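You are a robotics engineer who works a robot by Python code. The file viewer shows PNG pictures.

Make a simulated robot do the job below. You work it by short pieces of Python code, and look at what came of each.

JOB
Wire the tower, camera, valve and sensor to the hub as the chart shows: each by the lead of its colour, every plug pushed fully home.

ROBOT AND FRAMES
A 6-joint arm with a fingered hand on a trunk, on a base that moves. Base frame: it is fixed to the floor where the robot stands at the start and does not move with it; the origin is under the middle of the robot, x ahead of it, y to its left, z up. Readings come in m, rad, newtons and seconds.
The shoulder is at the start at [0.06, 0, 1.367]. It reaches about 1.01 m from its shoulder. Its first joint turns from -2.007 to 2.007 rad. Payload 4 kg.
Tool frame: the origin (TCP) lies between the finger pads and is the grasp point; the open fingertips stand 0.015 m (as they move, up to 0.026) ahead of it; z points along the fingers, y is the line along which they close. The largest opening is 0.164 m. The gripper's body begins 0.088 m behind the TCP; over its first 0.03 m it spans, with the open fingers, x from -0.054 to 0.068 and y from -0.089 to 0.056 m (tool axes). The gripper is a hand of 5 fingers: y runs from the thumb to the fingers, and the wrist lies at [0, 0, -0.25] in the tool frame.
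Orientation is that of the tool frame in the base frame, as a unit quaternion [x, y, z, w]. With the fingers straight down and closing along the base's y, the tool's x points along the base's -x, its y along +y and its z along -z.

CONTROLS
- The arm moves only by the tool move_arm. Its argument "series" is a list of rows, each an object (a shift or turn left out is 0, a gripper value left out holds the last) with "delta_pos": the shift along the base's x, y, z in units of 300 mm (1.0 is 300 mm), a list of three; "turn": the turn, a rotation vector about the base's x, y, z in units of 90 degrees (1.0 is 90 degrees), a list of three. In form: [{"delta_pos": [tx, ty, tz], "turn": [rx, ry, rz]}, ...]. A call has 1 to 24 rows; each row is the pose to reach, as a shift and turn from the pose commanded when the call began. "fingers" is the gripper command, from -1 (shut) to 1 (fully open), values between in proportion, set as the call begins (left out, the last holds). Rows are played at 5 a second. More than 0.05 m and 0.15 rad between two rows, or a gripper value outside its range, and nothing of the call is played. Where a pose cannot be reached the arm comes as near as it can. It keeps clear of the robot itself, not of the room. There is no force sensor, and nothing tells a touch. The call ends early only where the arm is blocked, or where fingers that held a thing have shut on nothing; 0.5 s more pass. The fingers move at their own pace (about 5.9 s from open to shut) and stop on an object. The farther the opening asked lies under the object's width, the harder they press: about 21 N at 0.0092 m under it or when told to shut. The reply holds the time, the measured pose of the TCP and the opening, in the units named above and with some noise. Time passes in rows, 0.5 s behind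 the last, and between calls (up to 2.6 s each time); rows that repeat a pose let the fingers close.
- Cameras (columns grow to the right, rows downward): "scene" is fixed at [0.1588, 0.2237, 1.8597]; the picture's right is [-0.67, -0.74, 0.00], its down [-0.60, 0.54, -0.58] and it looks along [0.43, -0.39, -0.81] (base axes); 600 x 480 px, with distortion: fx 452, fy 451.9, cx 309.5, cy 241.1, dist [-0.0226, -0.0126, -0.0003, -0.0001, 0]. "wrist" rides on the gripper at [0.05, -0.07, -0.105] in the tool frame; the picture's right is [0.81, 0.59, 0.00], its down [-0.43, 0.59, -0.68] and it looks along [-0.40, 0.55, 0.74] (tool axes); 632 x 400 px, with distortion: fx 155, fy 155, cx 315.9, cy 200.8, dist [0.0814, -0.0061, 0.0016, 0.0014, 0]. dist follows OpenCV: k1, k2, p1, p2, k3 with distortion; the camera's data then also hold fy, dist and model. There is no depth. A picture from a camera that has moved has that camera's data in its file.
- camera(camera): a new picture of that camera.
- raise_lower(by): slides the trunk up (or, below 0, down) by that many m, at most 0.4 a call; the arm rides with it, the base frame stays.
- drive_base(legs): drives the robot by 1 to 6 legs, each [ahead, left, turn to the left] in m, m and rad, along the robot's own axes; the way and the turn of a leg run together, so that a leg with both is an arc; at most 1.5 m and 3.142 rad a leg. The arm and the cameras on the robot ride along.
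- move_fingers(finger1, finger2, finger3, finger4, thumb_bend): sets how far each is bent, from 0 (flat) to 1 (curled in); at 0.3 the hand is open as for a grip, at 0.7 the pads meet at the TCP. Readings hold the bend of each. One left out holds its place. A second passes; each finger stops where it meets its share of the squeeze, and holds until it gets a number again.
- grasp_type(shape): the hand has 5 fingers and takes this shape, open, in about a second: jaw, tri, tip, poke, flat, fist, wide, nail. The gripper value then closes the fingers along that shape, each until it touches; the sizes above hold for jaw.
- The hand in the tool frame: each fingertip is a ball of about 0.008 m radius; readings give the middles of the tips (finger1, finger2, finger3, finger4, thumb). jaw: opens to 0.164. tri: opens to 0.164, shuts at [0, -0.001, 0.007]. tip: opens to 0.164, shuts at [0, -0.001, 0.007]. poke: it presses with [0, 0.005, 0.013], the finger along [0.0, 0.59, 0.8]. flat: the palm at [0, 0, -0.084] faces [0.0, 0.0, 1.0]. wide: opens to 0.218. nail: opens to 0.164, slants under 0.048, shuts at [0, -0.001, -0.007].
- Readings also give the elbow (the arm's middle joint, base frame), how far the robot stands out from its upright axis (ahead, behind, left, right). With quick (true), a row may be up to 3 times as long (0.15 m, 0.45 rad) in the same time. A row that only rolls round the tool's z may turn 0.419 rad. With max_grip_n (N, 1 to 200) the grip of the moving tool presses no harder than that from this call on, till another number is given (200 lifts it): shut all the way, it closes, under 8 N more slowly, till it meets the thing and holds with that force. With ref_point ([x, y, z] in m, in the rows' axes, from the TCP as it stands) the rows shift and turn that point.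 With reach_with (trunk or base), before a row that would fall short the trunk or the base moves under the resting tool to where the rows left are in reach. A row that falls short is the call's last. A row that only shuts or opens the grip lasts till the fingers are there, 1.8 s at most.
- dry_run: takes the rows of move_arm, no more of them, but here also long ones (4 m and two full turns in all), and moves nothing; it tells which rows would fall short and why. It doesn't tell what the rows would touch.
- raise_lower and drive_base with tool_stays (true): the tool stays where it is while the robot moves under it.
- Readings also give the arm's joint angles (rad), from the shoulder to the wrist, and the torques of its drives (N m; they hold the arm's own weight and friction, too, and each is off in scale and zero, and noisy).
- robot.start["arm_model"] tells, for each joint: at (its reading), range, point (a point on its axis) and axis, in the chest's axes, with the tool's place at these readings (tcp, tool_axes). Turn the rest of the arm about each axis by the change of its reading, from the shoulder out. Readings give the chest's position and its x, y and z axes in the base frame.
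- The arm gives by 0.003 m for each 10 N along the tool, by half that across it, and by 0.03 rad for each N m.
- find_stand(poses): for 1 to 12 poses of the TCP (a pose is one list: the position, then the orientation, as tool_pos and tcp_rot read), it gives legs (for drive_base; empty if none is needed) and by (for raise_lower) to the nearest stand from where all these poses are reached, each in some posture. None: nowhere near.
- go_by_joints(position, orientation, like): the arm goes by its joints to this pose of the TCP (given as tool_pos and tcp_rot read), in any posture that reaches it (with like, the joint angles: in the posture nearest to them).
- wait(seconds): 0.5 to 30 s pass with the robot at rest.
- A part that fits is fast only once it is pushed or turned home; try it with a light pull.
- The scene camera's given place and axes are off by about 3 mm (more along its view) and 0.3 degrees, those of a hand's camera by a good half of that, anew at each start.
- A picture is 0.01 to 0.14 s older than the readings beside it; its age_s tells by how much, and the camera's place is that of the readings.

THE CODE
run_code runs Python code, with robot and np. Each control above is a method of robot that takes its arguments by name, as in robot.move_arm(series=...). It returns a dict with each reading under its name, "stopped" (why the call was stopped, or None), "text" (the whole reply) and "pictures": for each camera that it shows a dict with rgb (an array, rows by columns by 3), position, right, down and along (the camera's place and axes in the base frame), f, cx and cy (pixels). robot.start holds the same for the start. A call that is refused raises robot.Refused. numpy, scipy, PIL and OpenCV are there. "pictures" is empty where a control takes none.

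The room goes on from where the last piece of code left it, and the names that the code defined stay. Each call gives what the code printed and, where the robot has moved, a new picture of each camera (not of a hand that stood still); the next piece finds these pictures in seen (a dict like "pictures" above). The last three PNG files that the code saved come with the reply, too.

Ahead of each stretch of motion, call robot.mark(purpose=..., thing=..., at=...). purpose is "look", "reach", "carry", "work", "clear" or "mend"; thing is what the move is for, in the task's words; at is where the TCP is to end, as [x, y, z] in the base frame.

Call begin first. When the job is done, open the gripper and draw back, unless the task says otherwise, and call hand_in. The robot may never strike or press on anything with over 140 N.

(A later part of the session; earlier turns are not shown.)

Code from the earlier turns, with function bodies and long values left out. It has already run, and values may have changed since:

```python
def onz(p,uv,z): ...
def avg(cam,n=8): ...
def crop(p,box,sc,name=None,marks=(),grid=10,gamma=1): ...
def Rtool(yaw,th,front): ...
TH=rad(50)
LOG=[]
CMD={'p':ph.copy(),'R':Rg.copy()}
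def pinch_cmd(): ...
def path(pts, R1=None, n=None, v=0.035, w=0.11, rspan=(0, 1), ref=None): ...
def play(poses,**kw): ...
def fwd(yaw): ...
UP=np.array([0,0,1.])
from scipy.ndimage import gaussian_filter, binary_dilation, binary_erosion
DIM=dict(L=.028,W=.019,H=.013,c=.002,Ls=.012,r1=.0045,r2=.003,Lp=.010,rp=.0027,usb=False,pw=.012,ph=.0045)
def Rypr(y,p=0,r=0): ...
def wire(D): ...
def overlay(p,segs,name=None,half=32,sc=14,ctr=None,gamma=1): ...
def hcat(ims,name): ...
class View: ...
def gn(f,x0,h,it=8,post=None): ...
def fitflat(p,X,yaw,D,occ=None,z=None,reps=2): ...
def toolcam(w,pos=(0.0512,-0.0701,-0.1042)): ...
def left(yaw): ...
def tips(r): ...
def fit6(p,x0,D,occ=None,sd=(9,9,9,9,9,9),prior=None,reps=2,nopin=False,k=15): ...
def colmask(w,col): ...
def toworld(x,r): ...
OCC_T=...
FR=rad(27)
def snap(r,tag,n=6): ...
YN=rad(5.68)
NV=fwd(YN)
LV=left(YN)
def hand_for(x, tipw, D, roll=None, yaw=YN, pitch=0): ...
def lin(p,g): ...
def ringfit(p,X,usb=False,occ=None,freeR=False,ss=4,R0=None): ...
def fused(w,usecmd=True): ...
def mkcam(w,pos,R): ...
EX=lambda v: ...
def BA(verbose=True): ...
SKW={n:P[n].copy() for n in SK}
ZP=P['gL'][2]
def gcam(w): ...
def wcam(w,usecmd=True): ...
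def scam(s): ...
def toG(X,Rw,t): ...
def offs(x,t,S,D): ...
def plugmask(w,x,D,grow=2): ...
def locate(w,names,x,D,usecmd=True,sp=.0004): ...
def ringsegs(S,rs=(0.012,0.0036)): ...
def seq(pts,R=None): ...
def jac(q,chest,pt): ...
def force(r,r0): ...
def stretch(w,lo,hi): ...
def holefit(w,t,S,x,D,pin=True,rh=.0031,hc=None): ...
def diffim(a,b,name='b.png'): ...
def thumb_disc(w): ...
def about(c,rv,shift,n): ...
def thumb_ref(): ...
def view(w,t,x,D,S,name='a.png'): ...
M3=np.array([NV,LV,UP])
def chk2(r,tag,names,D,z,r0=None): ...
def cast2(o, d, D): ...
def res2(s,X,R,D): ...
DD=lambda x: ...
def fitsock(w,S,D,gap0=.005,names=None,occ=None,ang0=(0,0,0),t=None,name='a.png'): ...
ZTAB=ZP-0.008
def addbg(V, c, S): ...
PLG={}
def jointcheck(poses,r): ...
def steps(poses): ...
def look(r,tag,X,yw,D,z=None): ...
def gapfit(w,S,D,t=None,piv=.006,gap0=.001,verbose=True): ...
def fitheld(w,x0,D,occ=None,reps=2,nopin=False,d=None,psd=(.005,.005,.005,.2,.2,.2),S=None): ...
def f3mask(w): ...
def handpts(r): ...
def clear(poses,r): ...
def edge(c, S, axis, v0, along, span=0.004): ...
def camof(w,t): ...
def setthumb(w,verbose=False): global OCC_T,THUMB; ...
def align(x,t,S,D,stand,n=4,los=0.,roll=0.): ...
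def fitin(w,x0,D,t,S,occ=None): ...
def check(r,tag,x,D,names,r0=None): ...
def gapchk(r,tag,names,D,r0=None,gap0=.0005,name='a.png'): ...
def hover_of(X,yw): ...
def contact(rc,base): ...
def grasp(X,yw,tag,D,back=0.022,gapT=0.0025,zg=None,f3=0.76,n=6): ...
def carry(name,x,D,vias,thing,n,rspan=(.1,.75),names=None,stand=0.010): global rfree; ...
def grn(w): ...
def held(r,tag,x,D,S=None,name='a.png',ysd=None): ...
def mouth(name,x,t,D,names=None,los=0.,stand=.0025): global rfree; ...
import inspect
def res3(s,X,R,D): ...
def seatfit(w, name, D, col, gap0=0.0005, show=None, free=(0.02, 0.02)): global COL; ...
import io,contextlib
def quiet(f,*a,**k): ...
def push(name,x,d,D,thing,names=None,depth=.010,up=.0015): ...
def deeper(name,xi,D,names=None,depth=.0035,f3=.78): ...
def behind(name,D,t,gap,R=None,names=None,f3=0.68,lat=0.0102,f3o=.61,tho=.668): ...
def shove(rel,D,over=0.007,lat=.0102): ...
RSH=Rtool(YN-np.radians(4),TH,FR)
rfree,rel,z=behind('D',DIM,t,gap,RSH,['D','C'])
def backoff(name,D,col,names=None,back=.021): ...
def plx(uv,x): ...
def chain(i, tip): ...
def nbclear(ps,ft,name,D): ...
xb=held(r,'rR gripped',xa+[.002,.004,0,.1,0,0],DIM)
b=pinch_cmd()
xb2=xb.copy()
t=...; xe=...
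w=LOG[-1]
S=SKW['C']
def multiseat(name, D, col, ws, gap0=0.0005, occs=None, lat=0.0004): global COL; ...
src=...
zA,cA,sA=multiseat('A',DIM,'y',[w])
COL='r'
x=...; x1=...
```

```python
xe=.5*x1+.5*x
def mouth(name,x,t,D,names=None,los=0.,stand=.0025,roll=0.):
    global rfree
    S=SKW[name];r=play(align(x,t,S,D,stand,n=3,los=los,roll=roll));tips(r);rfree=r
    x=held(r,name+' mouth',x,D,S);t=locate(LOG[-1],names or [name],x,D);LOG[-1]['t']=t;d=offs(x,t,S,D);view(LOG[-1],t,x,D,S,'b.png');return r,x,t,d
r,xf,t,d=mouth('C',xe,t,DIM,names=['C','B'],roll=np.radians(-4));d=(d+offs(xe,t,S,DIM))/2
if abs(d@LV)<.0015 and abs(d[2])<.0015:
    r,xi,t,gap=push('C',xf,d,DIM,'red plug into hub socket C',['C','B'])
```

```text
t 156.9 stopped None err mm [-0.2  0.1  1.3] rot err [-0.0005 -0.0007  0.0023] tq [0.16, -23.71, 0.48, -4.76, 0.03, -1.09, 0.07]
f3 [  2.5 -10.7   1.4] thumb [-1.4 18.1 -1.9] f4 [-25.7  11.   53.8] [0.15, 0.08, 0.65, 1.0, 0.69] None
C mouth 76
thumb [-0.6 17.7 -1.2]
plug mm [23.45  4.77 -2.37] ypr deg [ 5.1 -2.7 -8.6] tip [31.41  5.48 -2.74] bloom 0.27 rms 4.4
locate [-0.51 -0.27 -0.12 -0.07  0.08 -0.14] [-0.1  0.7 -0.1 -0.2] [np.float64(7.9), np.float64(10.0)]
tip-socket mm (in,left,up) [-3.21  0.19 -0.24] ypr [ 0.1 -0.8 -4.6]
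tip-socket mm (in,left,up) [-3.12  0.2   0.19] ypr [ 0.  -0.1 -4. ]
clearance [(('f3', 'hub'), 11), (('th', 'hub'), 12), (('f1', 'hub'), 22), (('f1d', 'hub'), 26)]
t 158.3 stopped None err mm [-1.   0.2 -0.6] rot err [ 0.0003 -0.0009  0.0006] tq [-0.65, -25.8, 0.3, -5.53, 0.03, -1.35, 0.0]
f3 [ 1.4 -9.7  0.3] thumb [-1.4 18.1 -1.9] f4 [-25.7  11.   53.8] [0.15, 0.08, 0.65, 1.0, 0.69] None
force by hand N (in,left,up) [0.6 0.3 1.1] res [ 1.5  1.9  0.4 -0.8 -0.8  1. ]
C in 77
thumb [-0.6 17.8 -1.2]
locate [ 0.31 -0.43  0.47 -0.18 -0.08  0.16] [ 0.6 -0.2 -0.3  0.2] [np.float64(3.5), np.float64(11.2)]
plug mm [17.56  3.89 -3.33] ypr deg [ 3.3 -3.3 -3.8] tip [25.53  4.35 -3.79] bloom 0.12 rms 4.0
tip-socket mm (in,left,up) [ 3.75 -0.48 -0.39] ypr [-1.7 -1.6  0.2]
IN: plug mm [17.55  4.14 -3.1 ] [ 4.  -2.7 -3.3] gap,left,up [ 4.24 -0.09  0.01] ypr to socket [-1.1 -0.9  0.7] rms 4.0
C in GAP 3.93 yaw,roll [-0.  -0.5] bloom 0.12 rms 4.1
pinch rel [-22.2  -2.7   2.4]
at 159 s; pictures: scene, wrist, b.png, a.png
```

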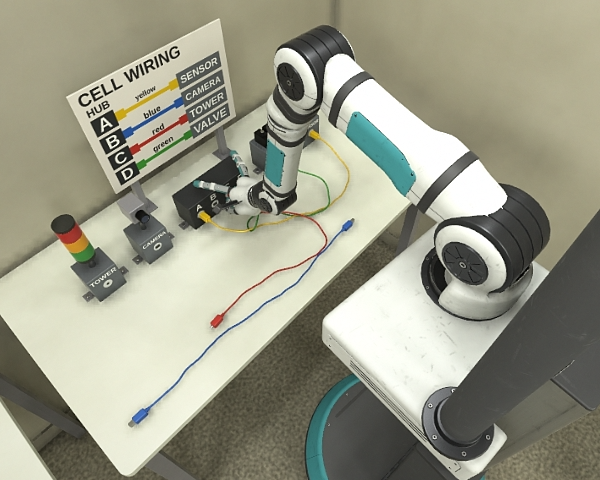

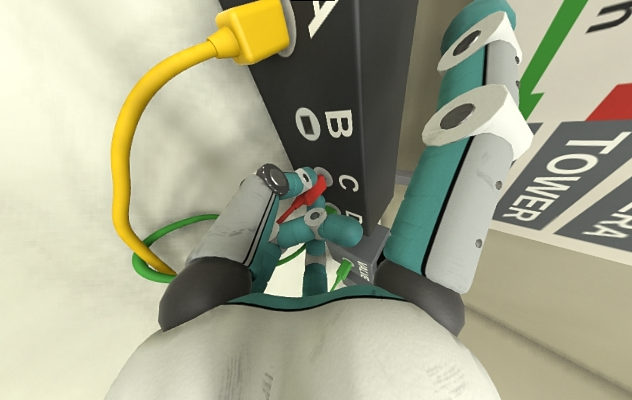

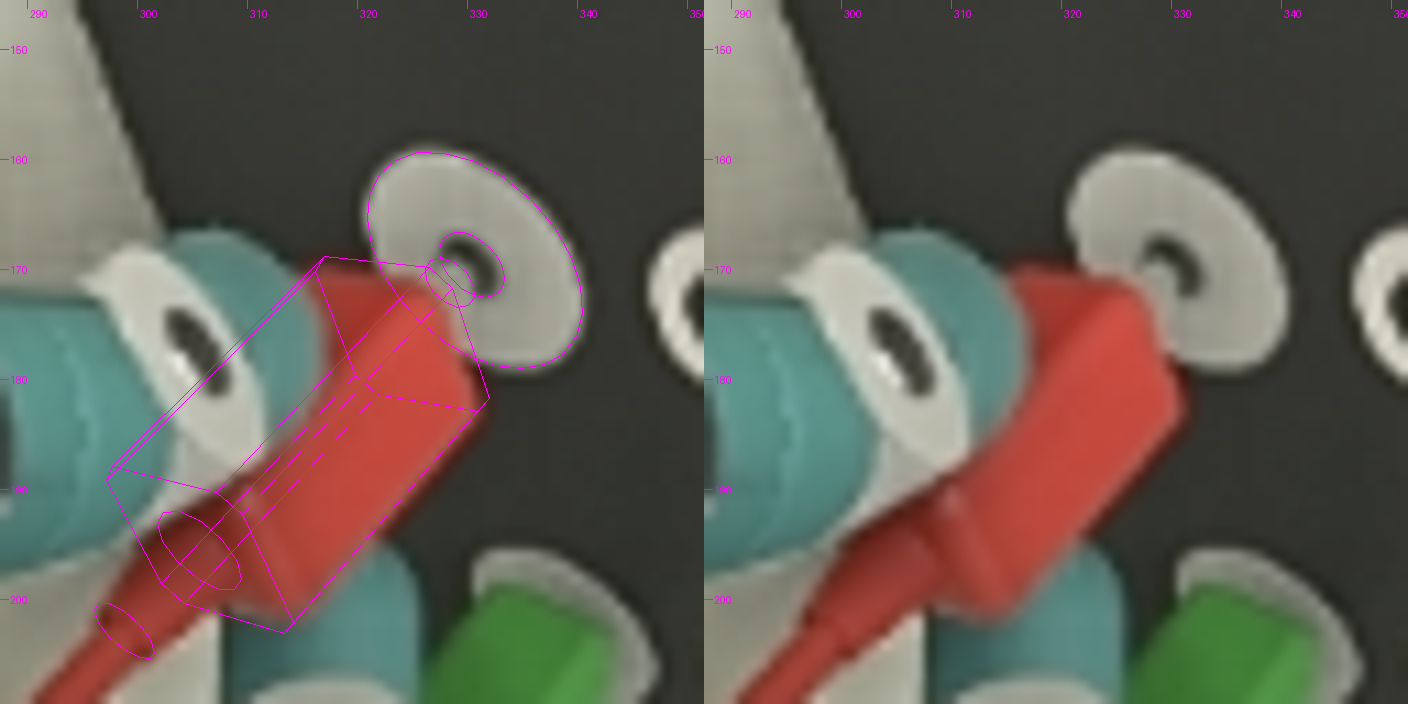

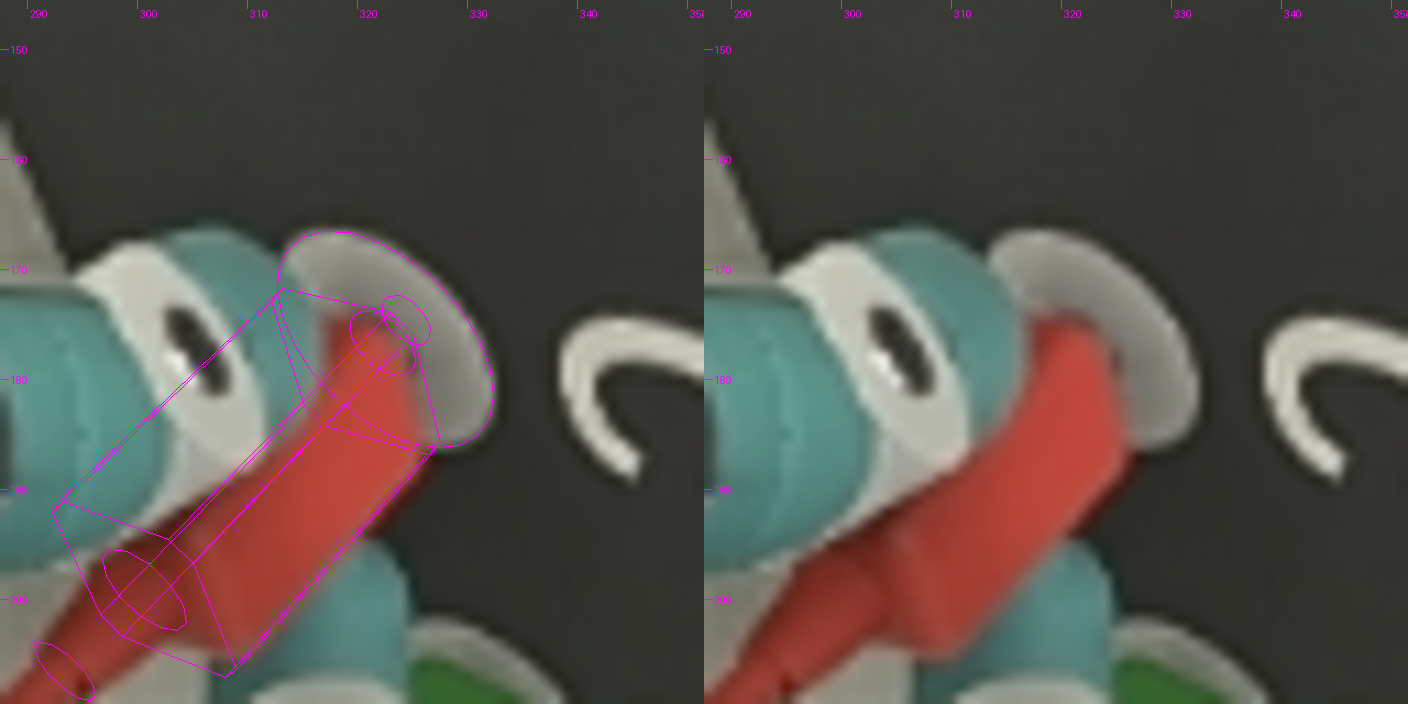

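```python
def behind(name,D,t,gap,R=None,names=None,f3=0.678,lat=0.0106,f3o=.615):
    S=SKW[name];r=robot.move_fingers(finger3=f3o); tips(r)
    ref=thumb_ref();th0=M3@(CMD['p']+CMD['R']@ref-S);print('from',th0*1000)
    e=-(gap+D['L']+0.0095);wl=max(th0[1],D['W']/2+.010)
    r=play(path([S+(th0[0]-.001)*NV+wl*LV+th0[2]*UP,S+(e+0.009)*NV+wl*LV,S+e*NV+lat*LV+0.0003*UP],R,n=6,ref=ref,rspan=(.1,.7))); r0=r
    r=robot.move_fingers(finger3=f3); tips(r); print(r['time'])
    w=snap(r,name+' behind'); setthumb(w); t=locate(w,names or [name],toG(S-gap*NV,Rypr(YN),fused(w)),D);w['t']=t
    z=gapfit(w,S,D,gap0=gap);rel=M3@(t[0]+t[1]@thumb_ref()-S);print('thumb rel',(rel*1000).round(1),'f3 rel',(M3@(t[0]+t[1]@r['fingertips'][2]-S)*1000).round(1));view(w,t,toG(S-z[0]*NV,Rypr(YN+z[1],0,z[2]),t),D,S)
    return r,rel,z
robot.mark(purpose='work',thing='press the red plug home in hub socket C',at=(CMD['p']-0.012*NV).tolist())
rfree,rel,z=behind('C',DIM,t,gap,RSH,['C','B'])
```

```text
f3 [  2.2 -15.8  -0.4] thumb [-0.1 19.4 -1.8] f4 [-25.7  11.   53.8] [0.15, 0.08, 0.62, 1.0, 0.69] None
from [-19.4975  15.2503   2.4234]
t 161.4 stopped None err mm [-1.2  0.5 -0.9] rot err [-0.0021  0.0007  0.0023] tq [-0.08, -24.44, 0.45, -3.8, 0.02, -1.04, 0.1]
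f3 [ 0.5 -7.   0.6] thumb [-0.8 16.1 -1.1] f4 [-25.7  11.   53.8] [0.15, 0.08, 0.66, 1.0, 0.69] None
162.2
C behind 78
thumb [-0.8 17.4 -0.8]
locate [-0.61 -0.37  0.12 -0.35 -0.04 -0.06] [ 0.5  1.2 -0.5 -0.5] [np.float64(9.6), np.float64(9.9)]
C behind GAP 4.28 yaw,roll [ 4.9 -2. ] bloom 0.19 rms 3.4
thumb rel [-45.3  10.    0.6] f3 rel [-45.6 -14.4   2. ]
at 162 s; pictures: scene, wrist, a.png
```

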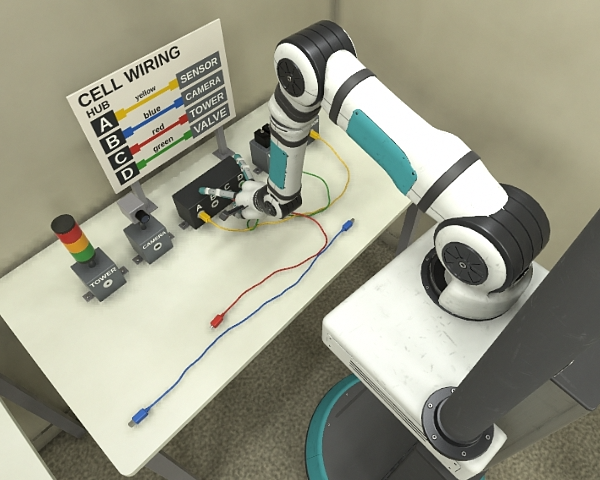

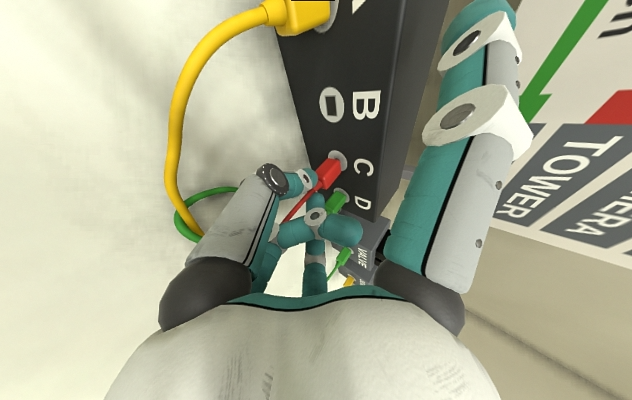

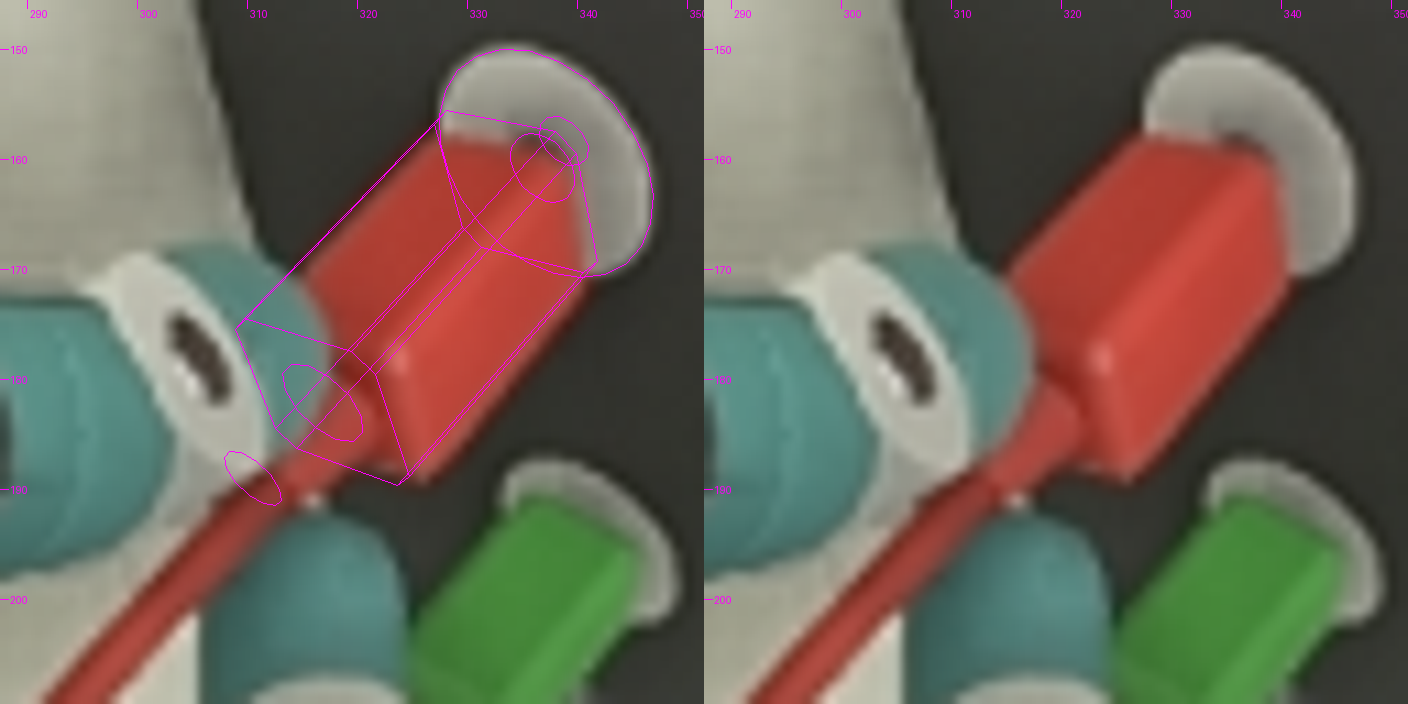

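```python
r=shove(rel,DIM,lat=.0106); z,t=gapchk(r,'C home',['C','B'],DIM,rfree,name='b.png');z=quiet(seatfit,LOG[-1],'C',DIM,'r')
if z[0]<.0005: r,t=backoff('C',DIM,'r',['C','B'])
```

```text
t 163.6 stopped None err mm [-9.1 -2.  -1.4] rot err [-0.0013  0.0114 -0.0052] tq [-2.48, -31.49, 0.42, -13.77, -0.42, -3.23, -0.05]
f3 [-1.7 -7.2 -2. ] thumb [ 0.1 18.4 -2.7] f4 [-25.7  11.   53.8] [0.15, 0.08, 0.65, 1.0, 0.7] None
force by hand N (in,left,up) [20.2  1.1 -5.7] res [ 1.7  3.6  1.  -1.1 -1.5  0.3]
C home 79
thumb [ 0.2 17.5 -1.8]
locate [-0.2  -0.65  0.23 -0.23 -0.05  0.12] [ 0.5  0.1 -0.4  0.1] [np.float64(6.2), np.float64(11.1)]
C home GAP 4.73 yaw,roll [ 2.5 -1. ] bloom 0.1 rms 3.6
thumb rel [-31.5   9.1  -1.5] f3 rel [-35.3 -15.3  -1.6]
C home C SEAT gap 4.72 yaw,roll,pitch [ 2.5 -0.2 -1. ] bloom 0.13 rms 3.7
at 164 s; pictures: scene, wrist, b.png
```

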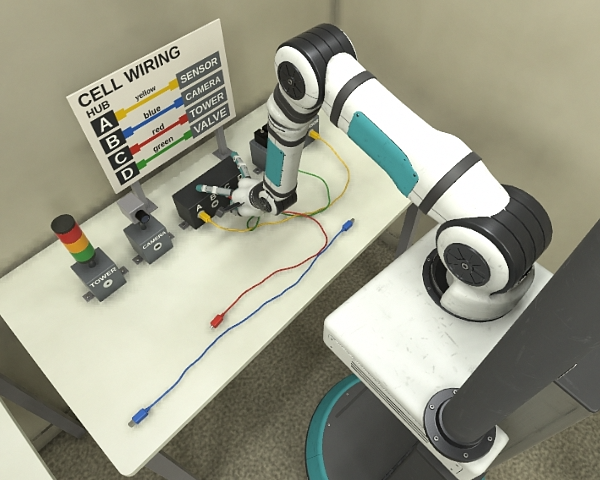

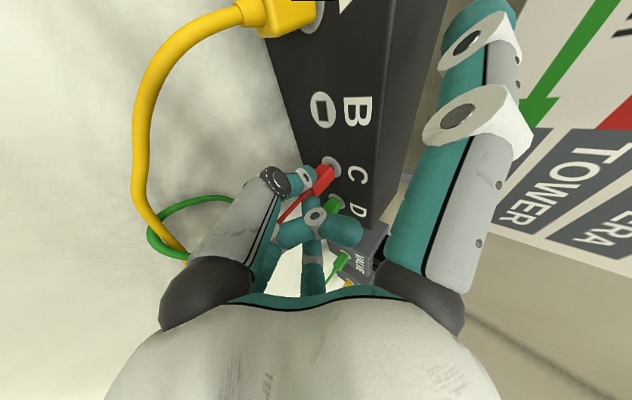

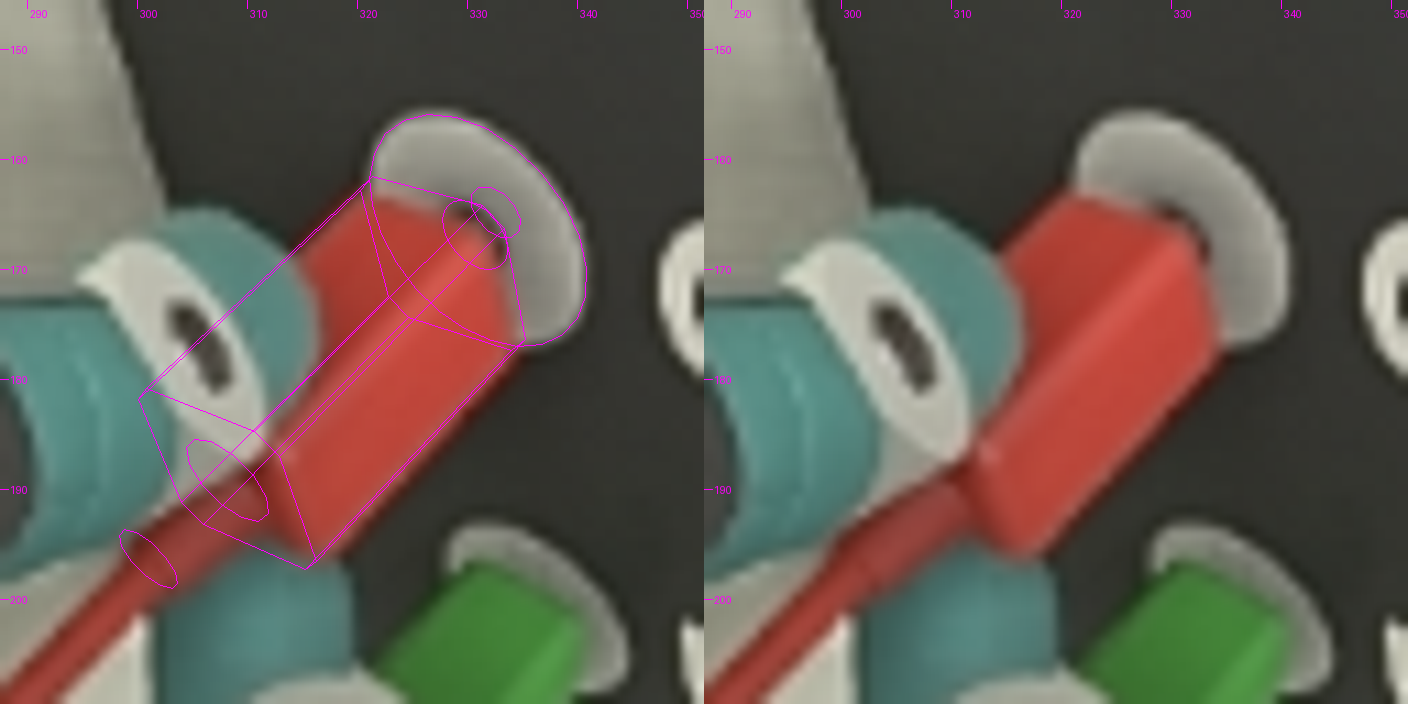

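```python
w=LOG[-1];x0=toG(S-.0045*NV,Rypr(YN+.1,.05),t);x,gap=fitin(w,x0,DIM,t,S);view(w,t,x,DIM,S)
quiet(seatfit,w,'C',DIM,'r',gap0=.0045,free=(.2,.2));quiet(seatfit,LOG[78],'C',DIM,'r',gap0=.0045,free=(.2,.2));setthumb(w)
Xw,Rw=toworld(x,t);print('rear',(M3@(Xw-Rw[:,0]*.03-S)*1000).round(1))
```

```text
IN: plug mm [29.09  9.8  -0.35] [14.7  6.2  0.8] gap,left,up [ 3.36 -0.08 -0.02] ypr to socket [10.5  5.6  0.9] rms 3.2
C home C SEAT gap 3.87 yaw,roll,pitch [ 6.3 -0.1  2. ] bloom 0.15 rms 3.5
C behind C SEAT gap 5.82 yaw,roll,pitch [ 1.7 -0.1 -4.8] bloom 0.18 rms 3.3
thumb [ 0.2 17.5 -1.8]
rear [-32.6  -6.1  -3.2]
at 164 s; pictures: a.png
```

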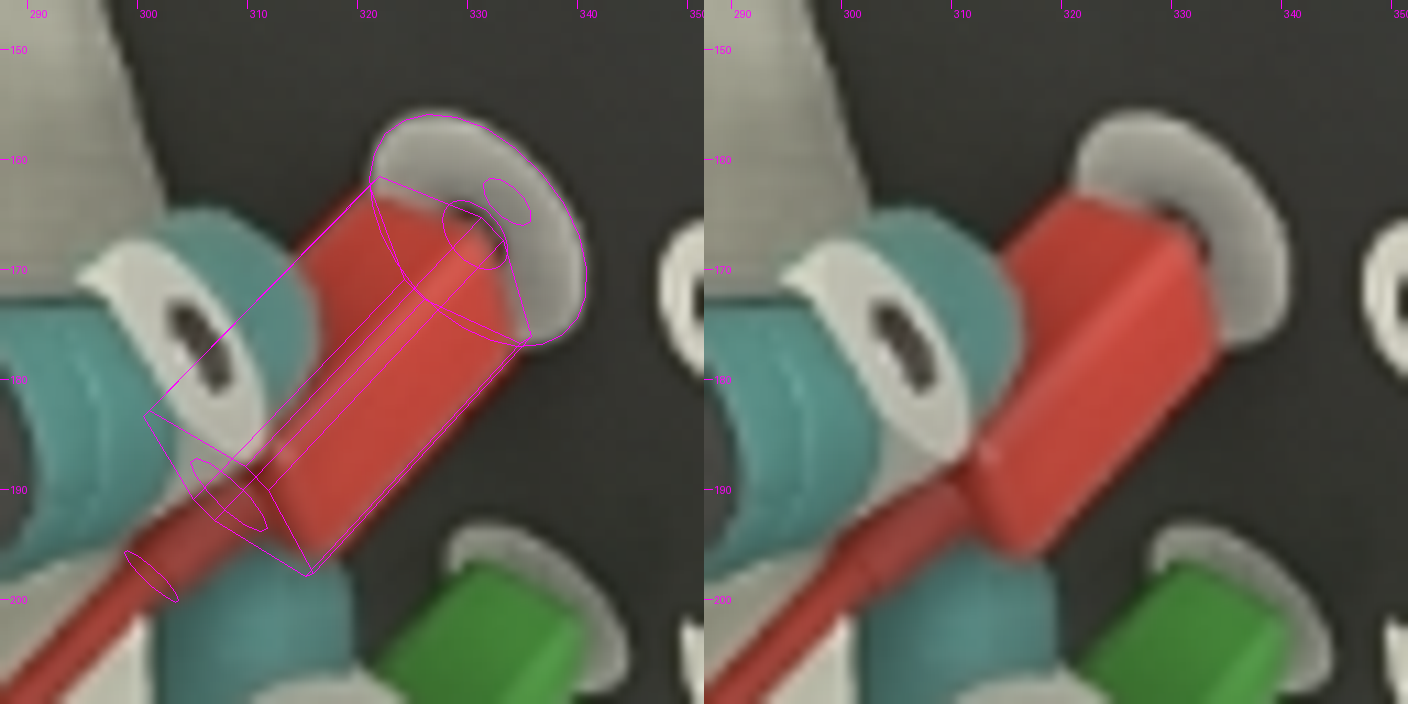

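```python
robot.mark(purpose='mend',thing='straighten the red plug in hub socket C and press it home',at=(CMD['p']+.005*LV+.0025*UP).tolist())
b=pinch_cmd();r=play(seq([b-.002*NV+.002*LV+.001*UP,b-.002*NV+.0042*LV+.0021*UP,b+.0048*LV+.0024*UP]))
z,t=gapchk(r,'C straight',['C','B'],DIM,rfree,gap0=.002);z=quiet(seatfit,LOG[-1],'C',DIM,'r',gap0=z[0],free=(.1,.1))
```

```text
t 164.6 stopped None err mm [-6.4 -3.6 -1. ] rot err [-0.0031  0.0109 -0.006 ] tq [-5.21, -30.89, 0.22, -12.7, -1.06, -3.23, 0.02]
f3 [-3.4 -7.  -3.1] thumb [-2.5 19.3 -0.5] f4 [-25.7  11.   53.8] [0.15, 0.08, 0.66, 1.0, 0.66] None
force by hand N (in,left,up) [17.1  5.7 -2.8] res [ 1.6  2.1  0.7 -1.1 -0.9 -0.6]
C straight 80
thumb [-2.9 20.7 -1.3]
locate [ 0.03  0.09 -0.35  0.08  0.05 -0.01] [-0.2 -0.2  0.1  0.1] [np.float64(3.8), np.float64(10.2)]
C straight GAP -0.22 yaw,roll [0.2 4.1] bloom 0.08 rms 4.8
thumb rel [-31.   16.1   1.2] f3 rel [-33.6 -11.5  -0.5]
C straight C SEAT gap -0.4 yaw,roll,pitch [0.7 3.4 0.5] bloom 0.06 rms 4.8
at 165 s; pictures: scene, wrist, a.png
```

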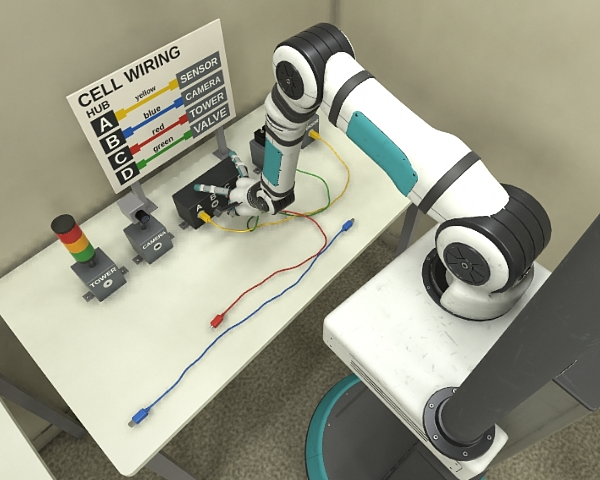

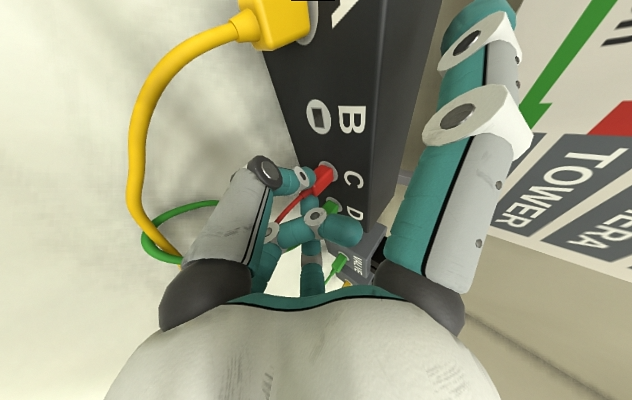

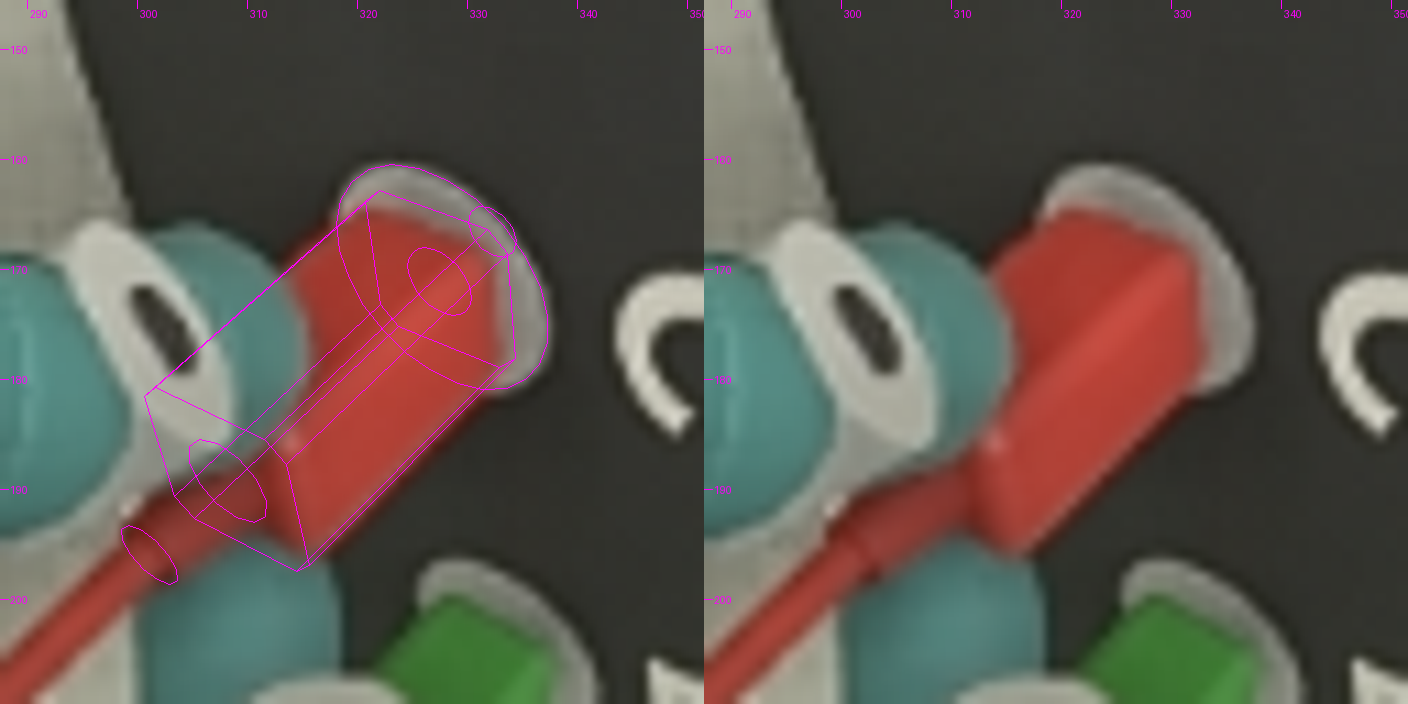

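```python
b=pinch_cmd();robot.mark(purpose='clear',thing='red plug in hub socket C',at=(CMD['p']-0.028*NV).tolist())
r=play(seq([b-.003*NV-.002*LV,b-.006*NV-.003*LV-.0005*UP]));tips(r);force(r,rfree)
r=robot.move_fingers(finger3=0.62,thumb_bend=0.69);tips(r);force(r,rfree)
r=play(seq([b-.011*NV-.0005*LV-.001*UP,b-.019*NV-.001*UP,b-.028*NV]))
z,t=gapchk(r,'C free',['C','B'],DIM,rfree);w=LOG[-1];multiseat('C',DIM,'r',[w]);multiseat('D',DIM,'g',[w]);multiseat('D',DIM,'g',[LOG[78],LOG[79],w]);setthumb(w)
```

```text
t 165.5 stopped None err mm [-4.8  1.9 -1.5] rot err [-0.0022  0.0074 -0.0009] tq [1.51, -28.27, 0.24, -9.76, 0.22, -2.68, -0.02]
f3 [-0.1 -8.9 -3.7] thumb [ 0.8 15.3 -1.1] f4 [-25.7  11.   53.8] [0.15, 0.08, 0.65, 1.0, 0.7] None
force by hand N (in,left,up) [10.7 -2.4 -0.9] res [-1.1  0.2 -0.   0.7 -0.  -0.1]
f3 [ -0.8 -15.5  -0. ] thumb [ 0.  17.3 -0.3] f4 [-25.7  11.   53.8] [0.15, 0.08, 0.62, 1.0, 0.69] None
force by hand N (in,left,up) [-0.4 -1.2  0.9] res [ 1.   0.4  0.2 -0.7 -0.1 -1.4]
t 167.9 stopped None err mm [ 0.5 -0.2 -0.4] rot err [ 0.0004 -0.0032  0.004 ] tq [-0.29, -23.64, 0.53, -4.07, 0.02, -1.03, 0.07]
f3 [  0.7 -15.6   0.7] thumb [-1.2 16.7 -0.5] f4 [-25.7  11.   53.8] [0.15, 0.08, 0.62, 1.0, 0.69] None
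force by hand N (in,left,up) [ 0.2  0.4 -0.1] res [ 0.2 -0.3 -0.  -0.1  0.1 -0.6]
C free 81
thumb [-0.8 17.5 -1. ]
locate [-0.2  -0.59  0.15 -0.1  -0.03 -0.05] [ 0.2  0.1 -0.1  0.1] [np.float64(5.0), np.float64(9.8)]
C free GAP 0.54 yaw,roll [2.5 6.9] bloom 0.21 rms 3.1
thumb rel [-50.5  15.2   3.7] f3 rel [-51.3 -18.    5.4]
C ['C free'] gap 0.13 yaw,roll,pitch [3.2 6.9 0.1] left,up [-0.16  0.18] bloom 0.21 rms 3.2
D ['C free'] gap 0.16 yaw,roll,pitch [ 0.8 13.  -0.8] left,up [-0.09  0.14] bloom 0.12 rms 4.4
D ['C behind', 'C home', 'C free'] gap 0.35 yaw,roll,pitch [ 2.3 13.3 -0.2] left,up [-0.11  0.09] bloom 0.17 rms 3.6
thumb [-0.8 17.5 -1. ]
at 168 s; pictures: scene, wrist, a.png
```

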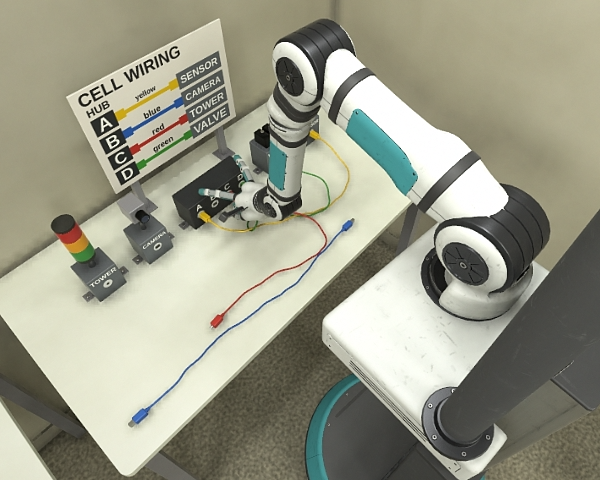

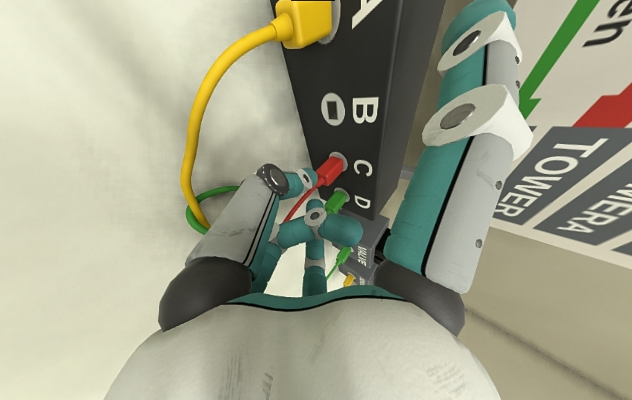

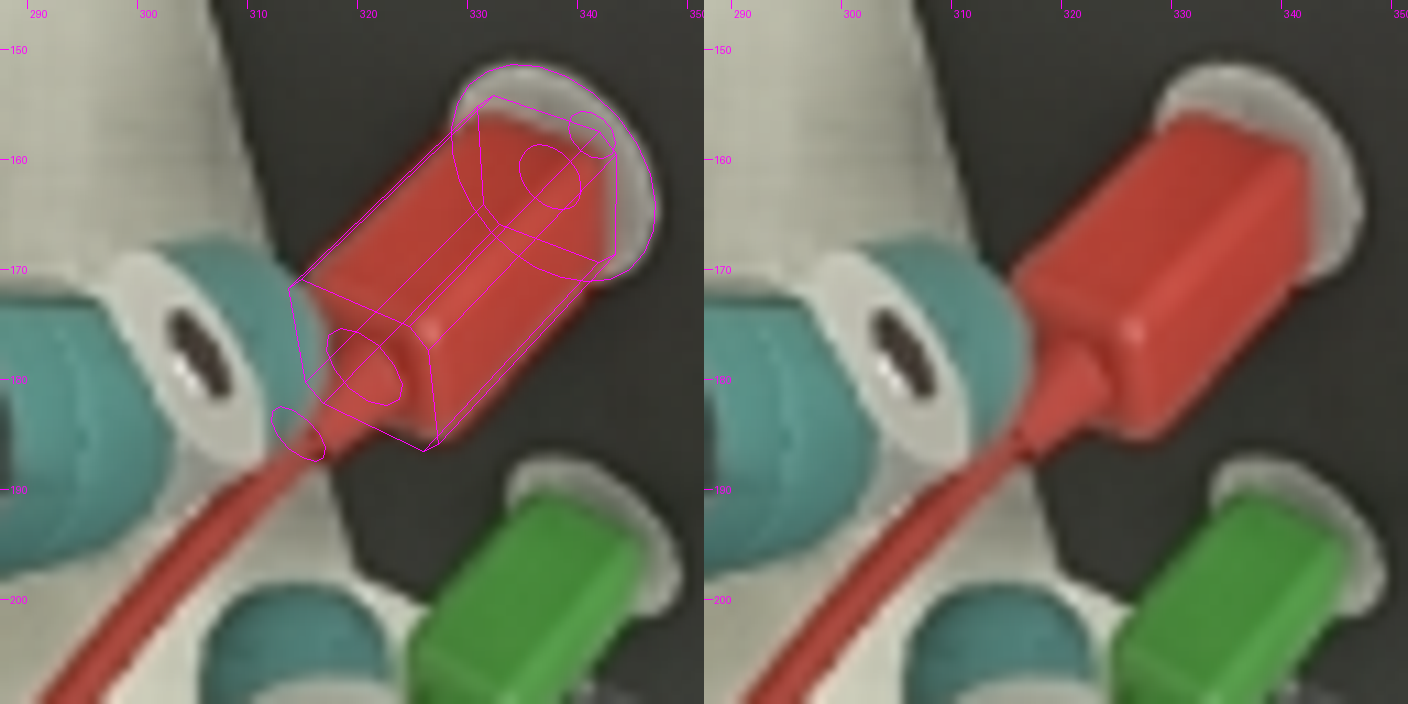

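```python
s=scam(avg('scene',8));COL='r'
X,yw,e=fitflat(s,PLG['rL'][0],PLG['rL'][1],DIM,None,ZP,reps=3);print(X,np.degrees(yw),e);PLG['rL']=(X,yw)
hcat([crop(s,(110,170,370,440),4),overlay(s,X+wire(DIM)@Rypr(yw).T,half=16,sc=14)],'b.png')
b=pinch_cmd();h=hover_of(X,yw)
ps=path([b-0.018*NV+0.032*UP,np.array([0.81,-0.13,0.968]),np.array([0.71,-0.05,0.945]),h-0.035*fwd(yw)+0.022*UP,h],Rtool(yw,TH,FR),n=18,rspan=(.1,.95));steps(ps);jointcheck(ps,r);clear(ps,r)
ft=LOG[71]['r']['fingertips'];nbclear(ps,ft,'A',DIM);nbclear(ps,ft,'D',DIM);
assert e<7
robot.mark(purpose='reach',thing='free plug of the red lead',at=ps[-1][0].tolist())
r=play(ps);r=robot.move_fingers(finger3=0.60);tips(r)
X,yw=look(r,'rL hover',X,yw,DIM)
```

```text
[0.6602 0.085  0.8688] 103.10767950193886 5.23701859243438
18 rows; max step 0.028 0.1442709133838508
q min [-0.11  0.96  1.8  -1.82 -0.9   1.1   0.  ] max [ 0.11  1.22  2.13  0.01 -0.72  1.27  0.  ] step [0.04 0.04 0.06 0.16 0.02 0.04 0.  ]
clearance [(('f1', 'hub'), 32), (('f1d', 'hub'), 47), (('th', 'hub'), 48), (('f3', 'hub'), 48)]
to A {('f3', 'body'): np.float64(109.2), ('f3', 'cord'): np.float64(76.4), ('th', 'body'): np.float64(70.6), ('th', 'cord'): np.float64(49.8)}
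to D {('f3', 'body'): np.float64(27.2), ('f3', 'cord'): np.float64(21.6), ('th', 'body'): np.float64(56.5), ('th', 'cord'): np.float64(57.0)}
t 171.9 stopped None err mm [-0.3 -0.4 -0.2] rot err [0.0051 0.0027 0.0025] tq [-1.25, -22.2, 0.21, -2.52, 0.25, -0.93, 0.06]
f3 [ -0.2 -18.6  -0.6] thumb [-1.2 16.7 -0.5] f4 [-25.7  11.   53.8] [0.15, 0.08, 0.6, 1.0, 0.69] None
rL hover 82
thumb [-1.  17.5 -0.8]
[0.6601 0.0853 0.8688] 102.50667522156105 4.717135973324065 moved [-0.   0.3  0. ]
at 173 s; pictures: scene, wrist, b.png, a.png
```

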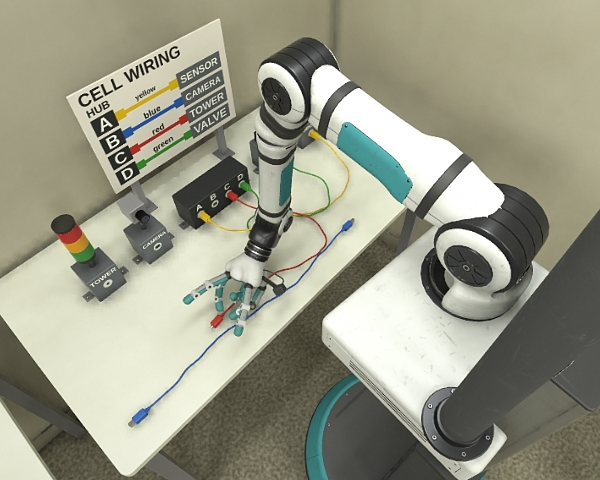

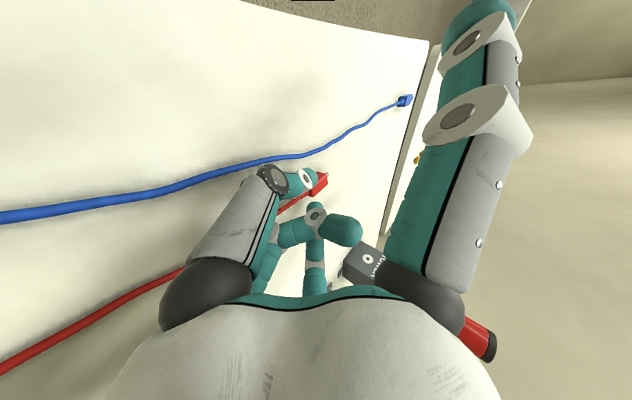

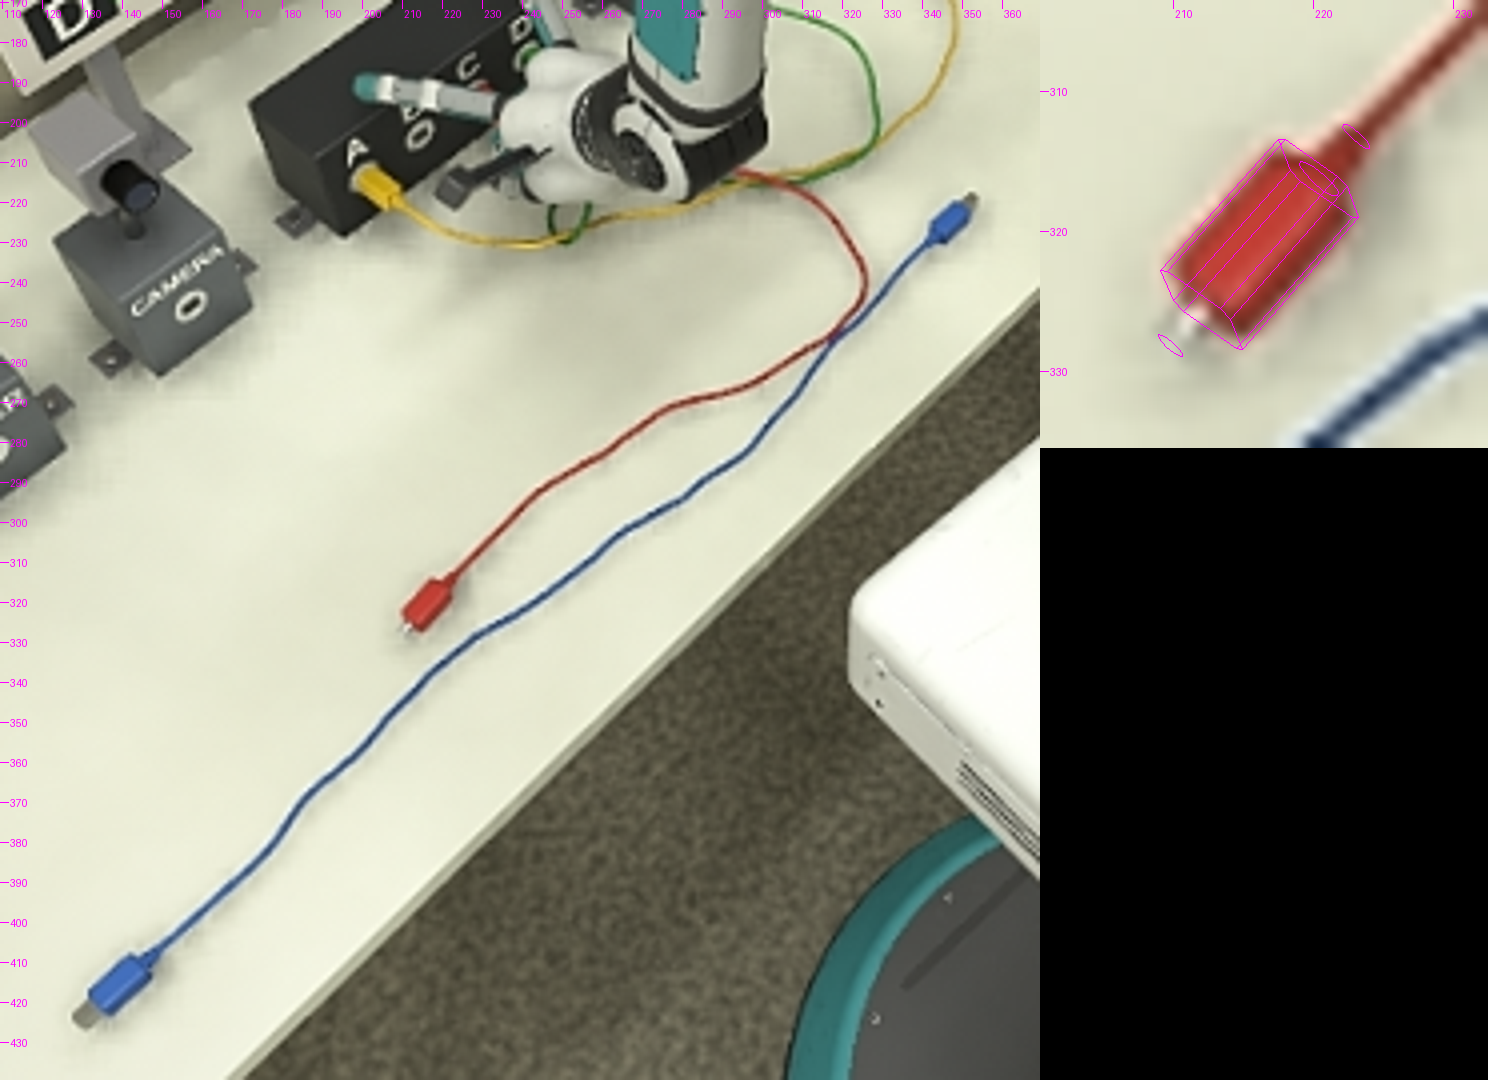

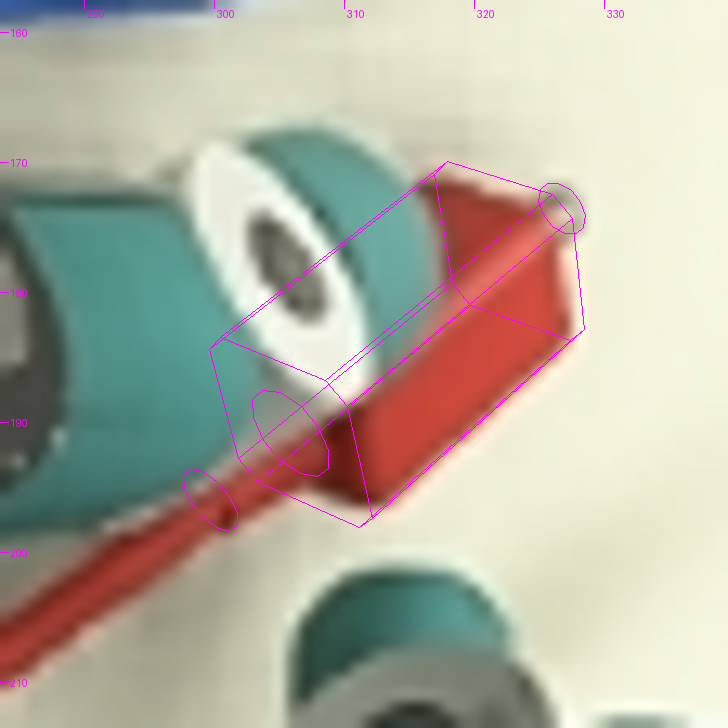

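```python
for uv in((217,338),(228,329),(243,321)):
    q=onz(s,uv,ZTAB+.003)-X;print(round(q@fwd(yw)*1000),round(q@left(yw)*1000))
r,xa=grasp(X,yw,'rL',DIM,gapT=0.002,back=0.021)
xb=held(r,'rL gripped',xa+[.002,.004,0,.1,0,0],DIM)
```

```text
15 29
-17 35
-54 50
t 174.4 stopped None err mm [ 0.1 -0.6  0.7] rot err [0.0044 0.0024 0.003 ] tq [-0.22, -23.1, 0.5, -2.32, 0.3, -0.92, 0.13]
f3 [ -0.2 -18.6  -0.6] thumb [-1.2 16.7 -0.5] f4 [-25.7  11.   53.8] [0.15, 0.08, 0.6, 1.0, 0.69] None
rL down 83
thumb [-1.  17.5 -0.8]
before [21.2 -0.9 -2.4] [ 0.3 -0.3 -0.1] 6.09308164534766
f3 [  0.9 -10.2   1.1] thumb [-0.9 17.2 -1.1] f4 [-25.7  11.   53.8] [0.15, 0.08, 0.65, 1.0, 0.69] None
175.6 [-0.03, -22.83, 0.21, -2.15, 0.28, -0.87, 0.01]
rL gripped 84
thumb [-1.  18.4 -1.3]
plug mm [22.1   3.61 -1.24] ypr deg [ 0.4 -0.  -8.2] tip [30.1   3.66 -1.24] bloom 0.01 rms 5.5
at 176 s; pictures: scene, wrist, a.png
```

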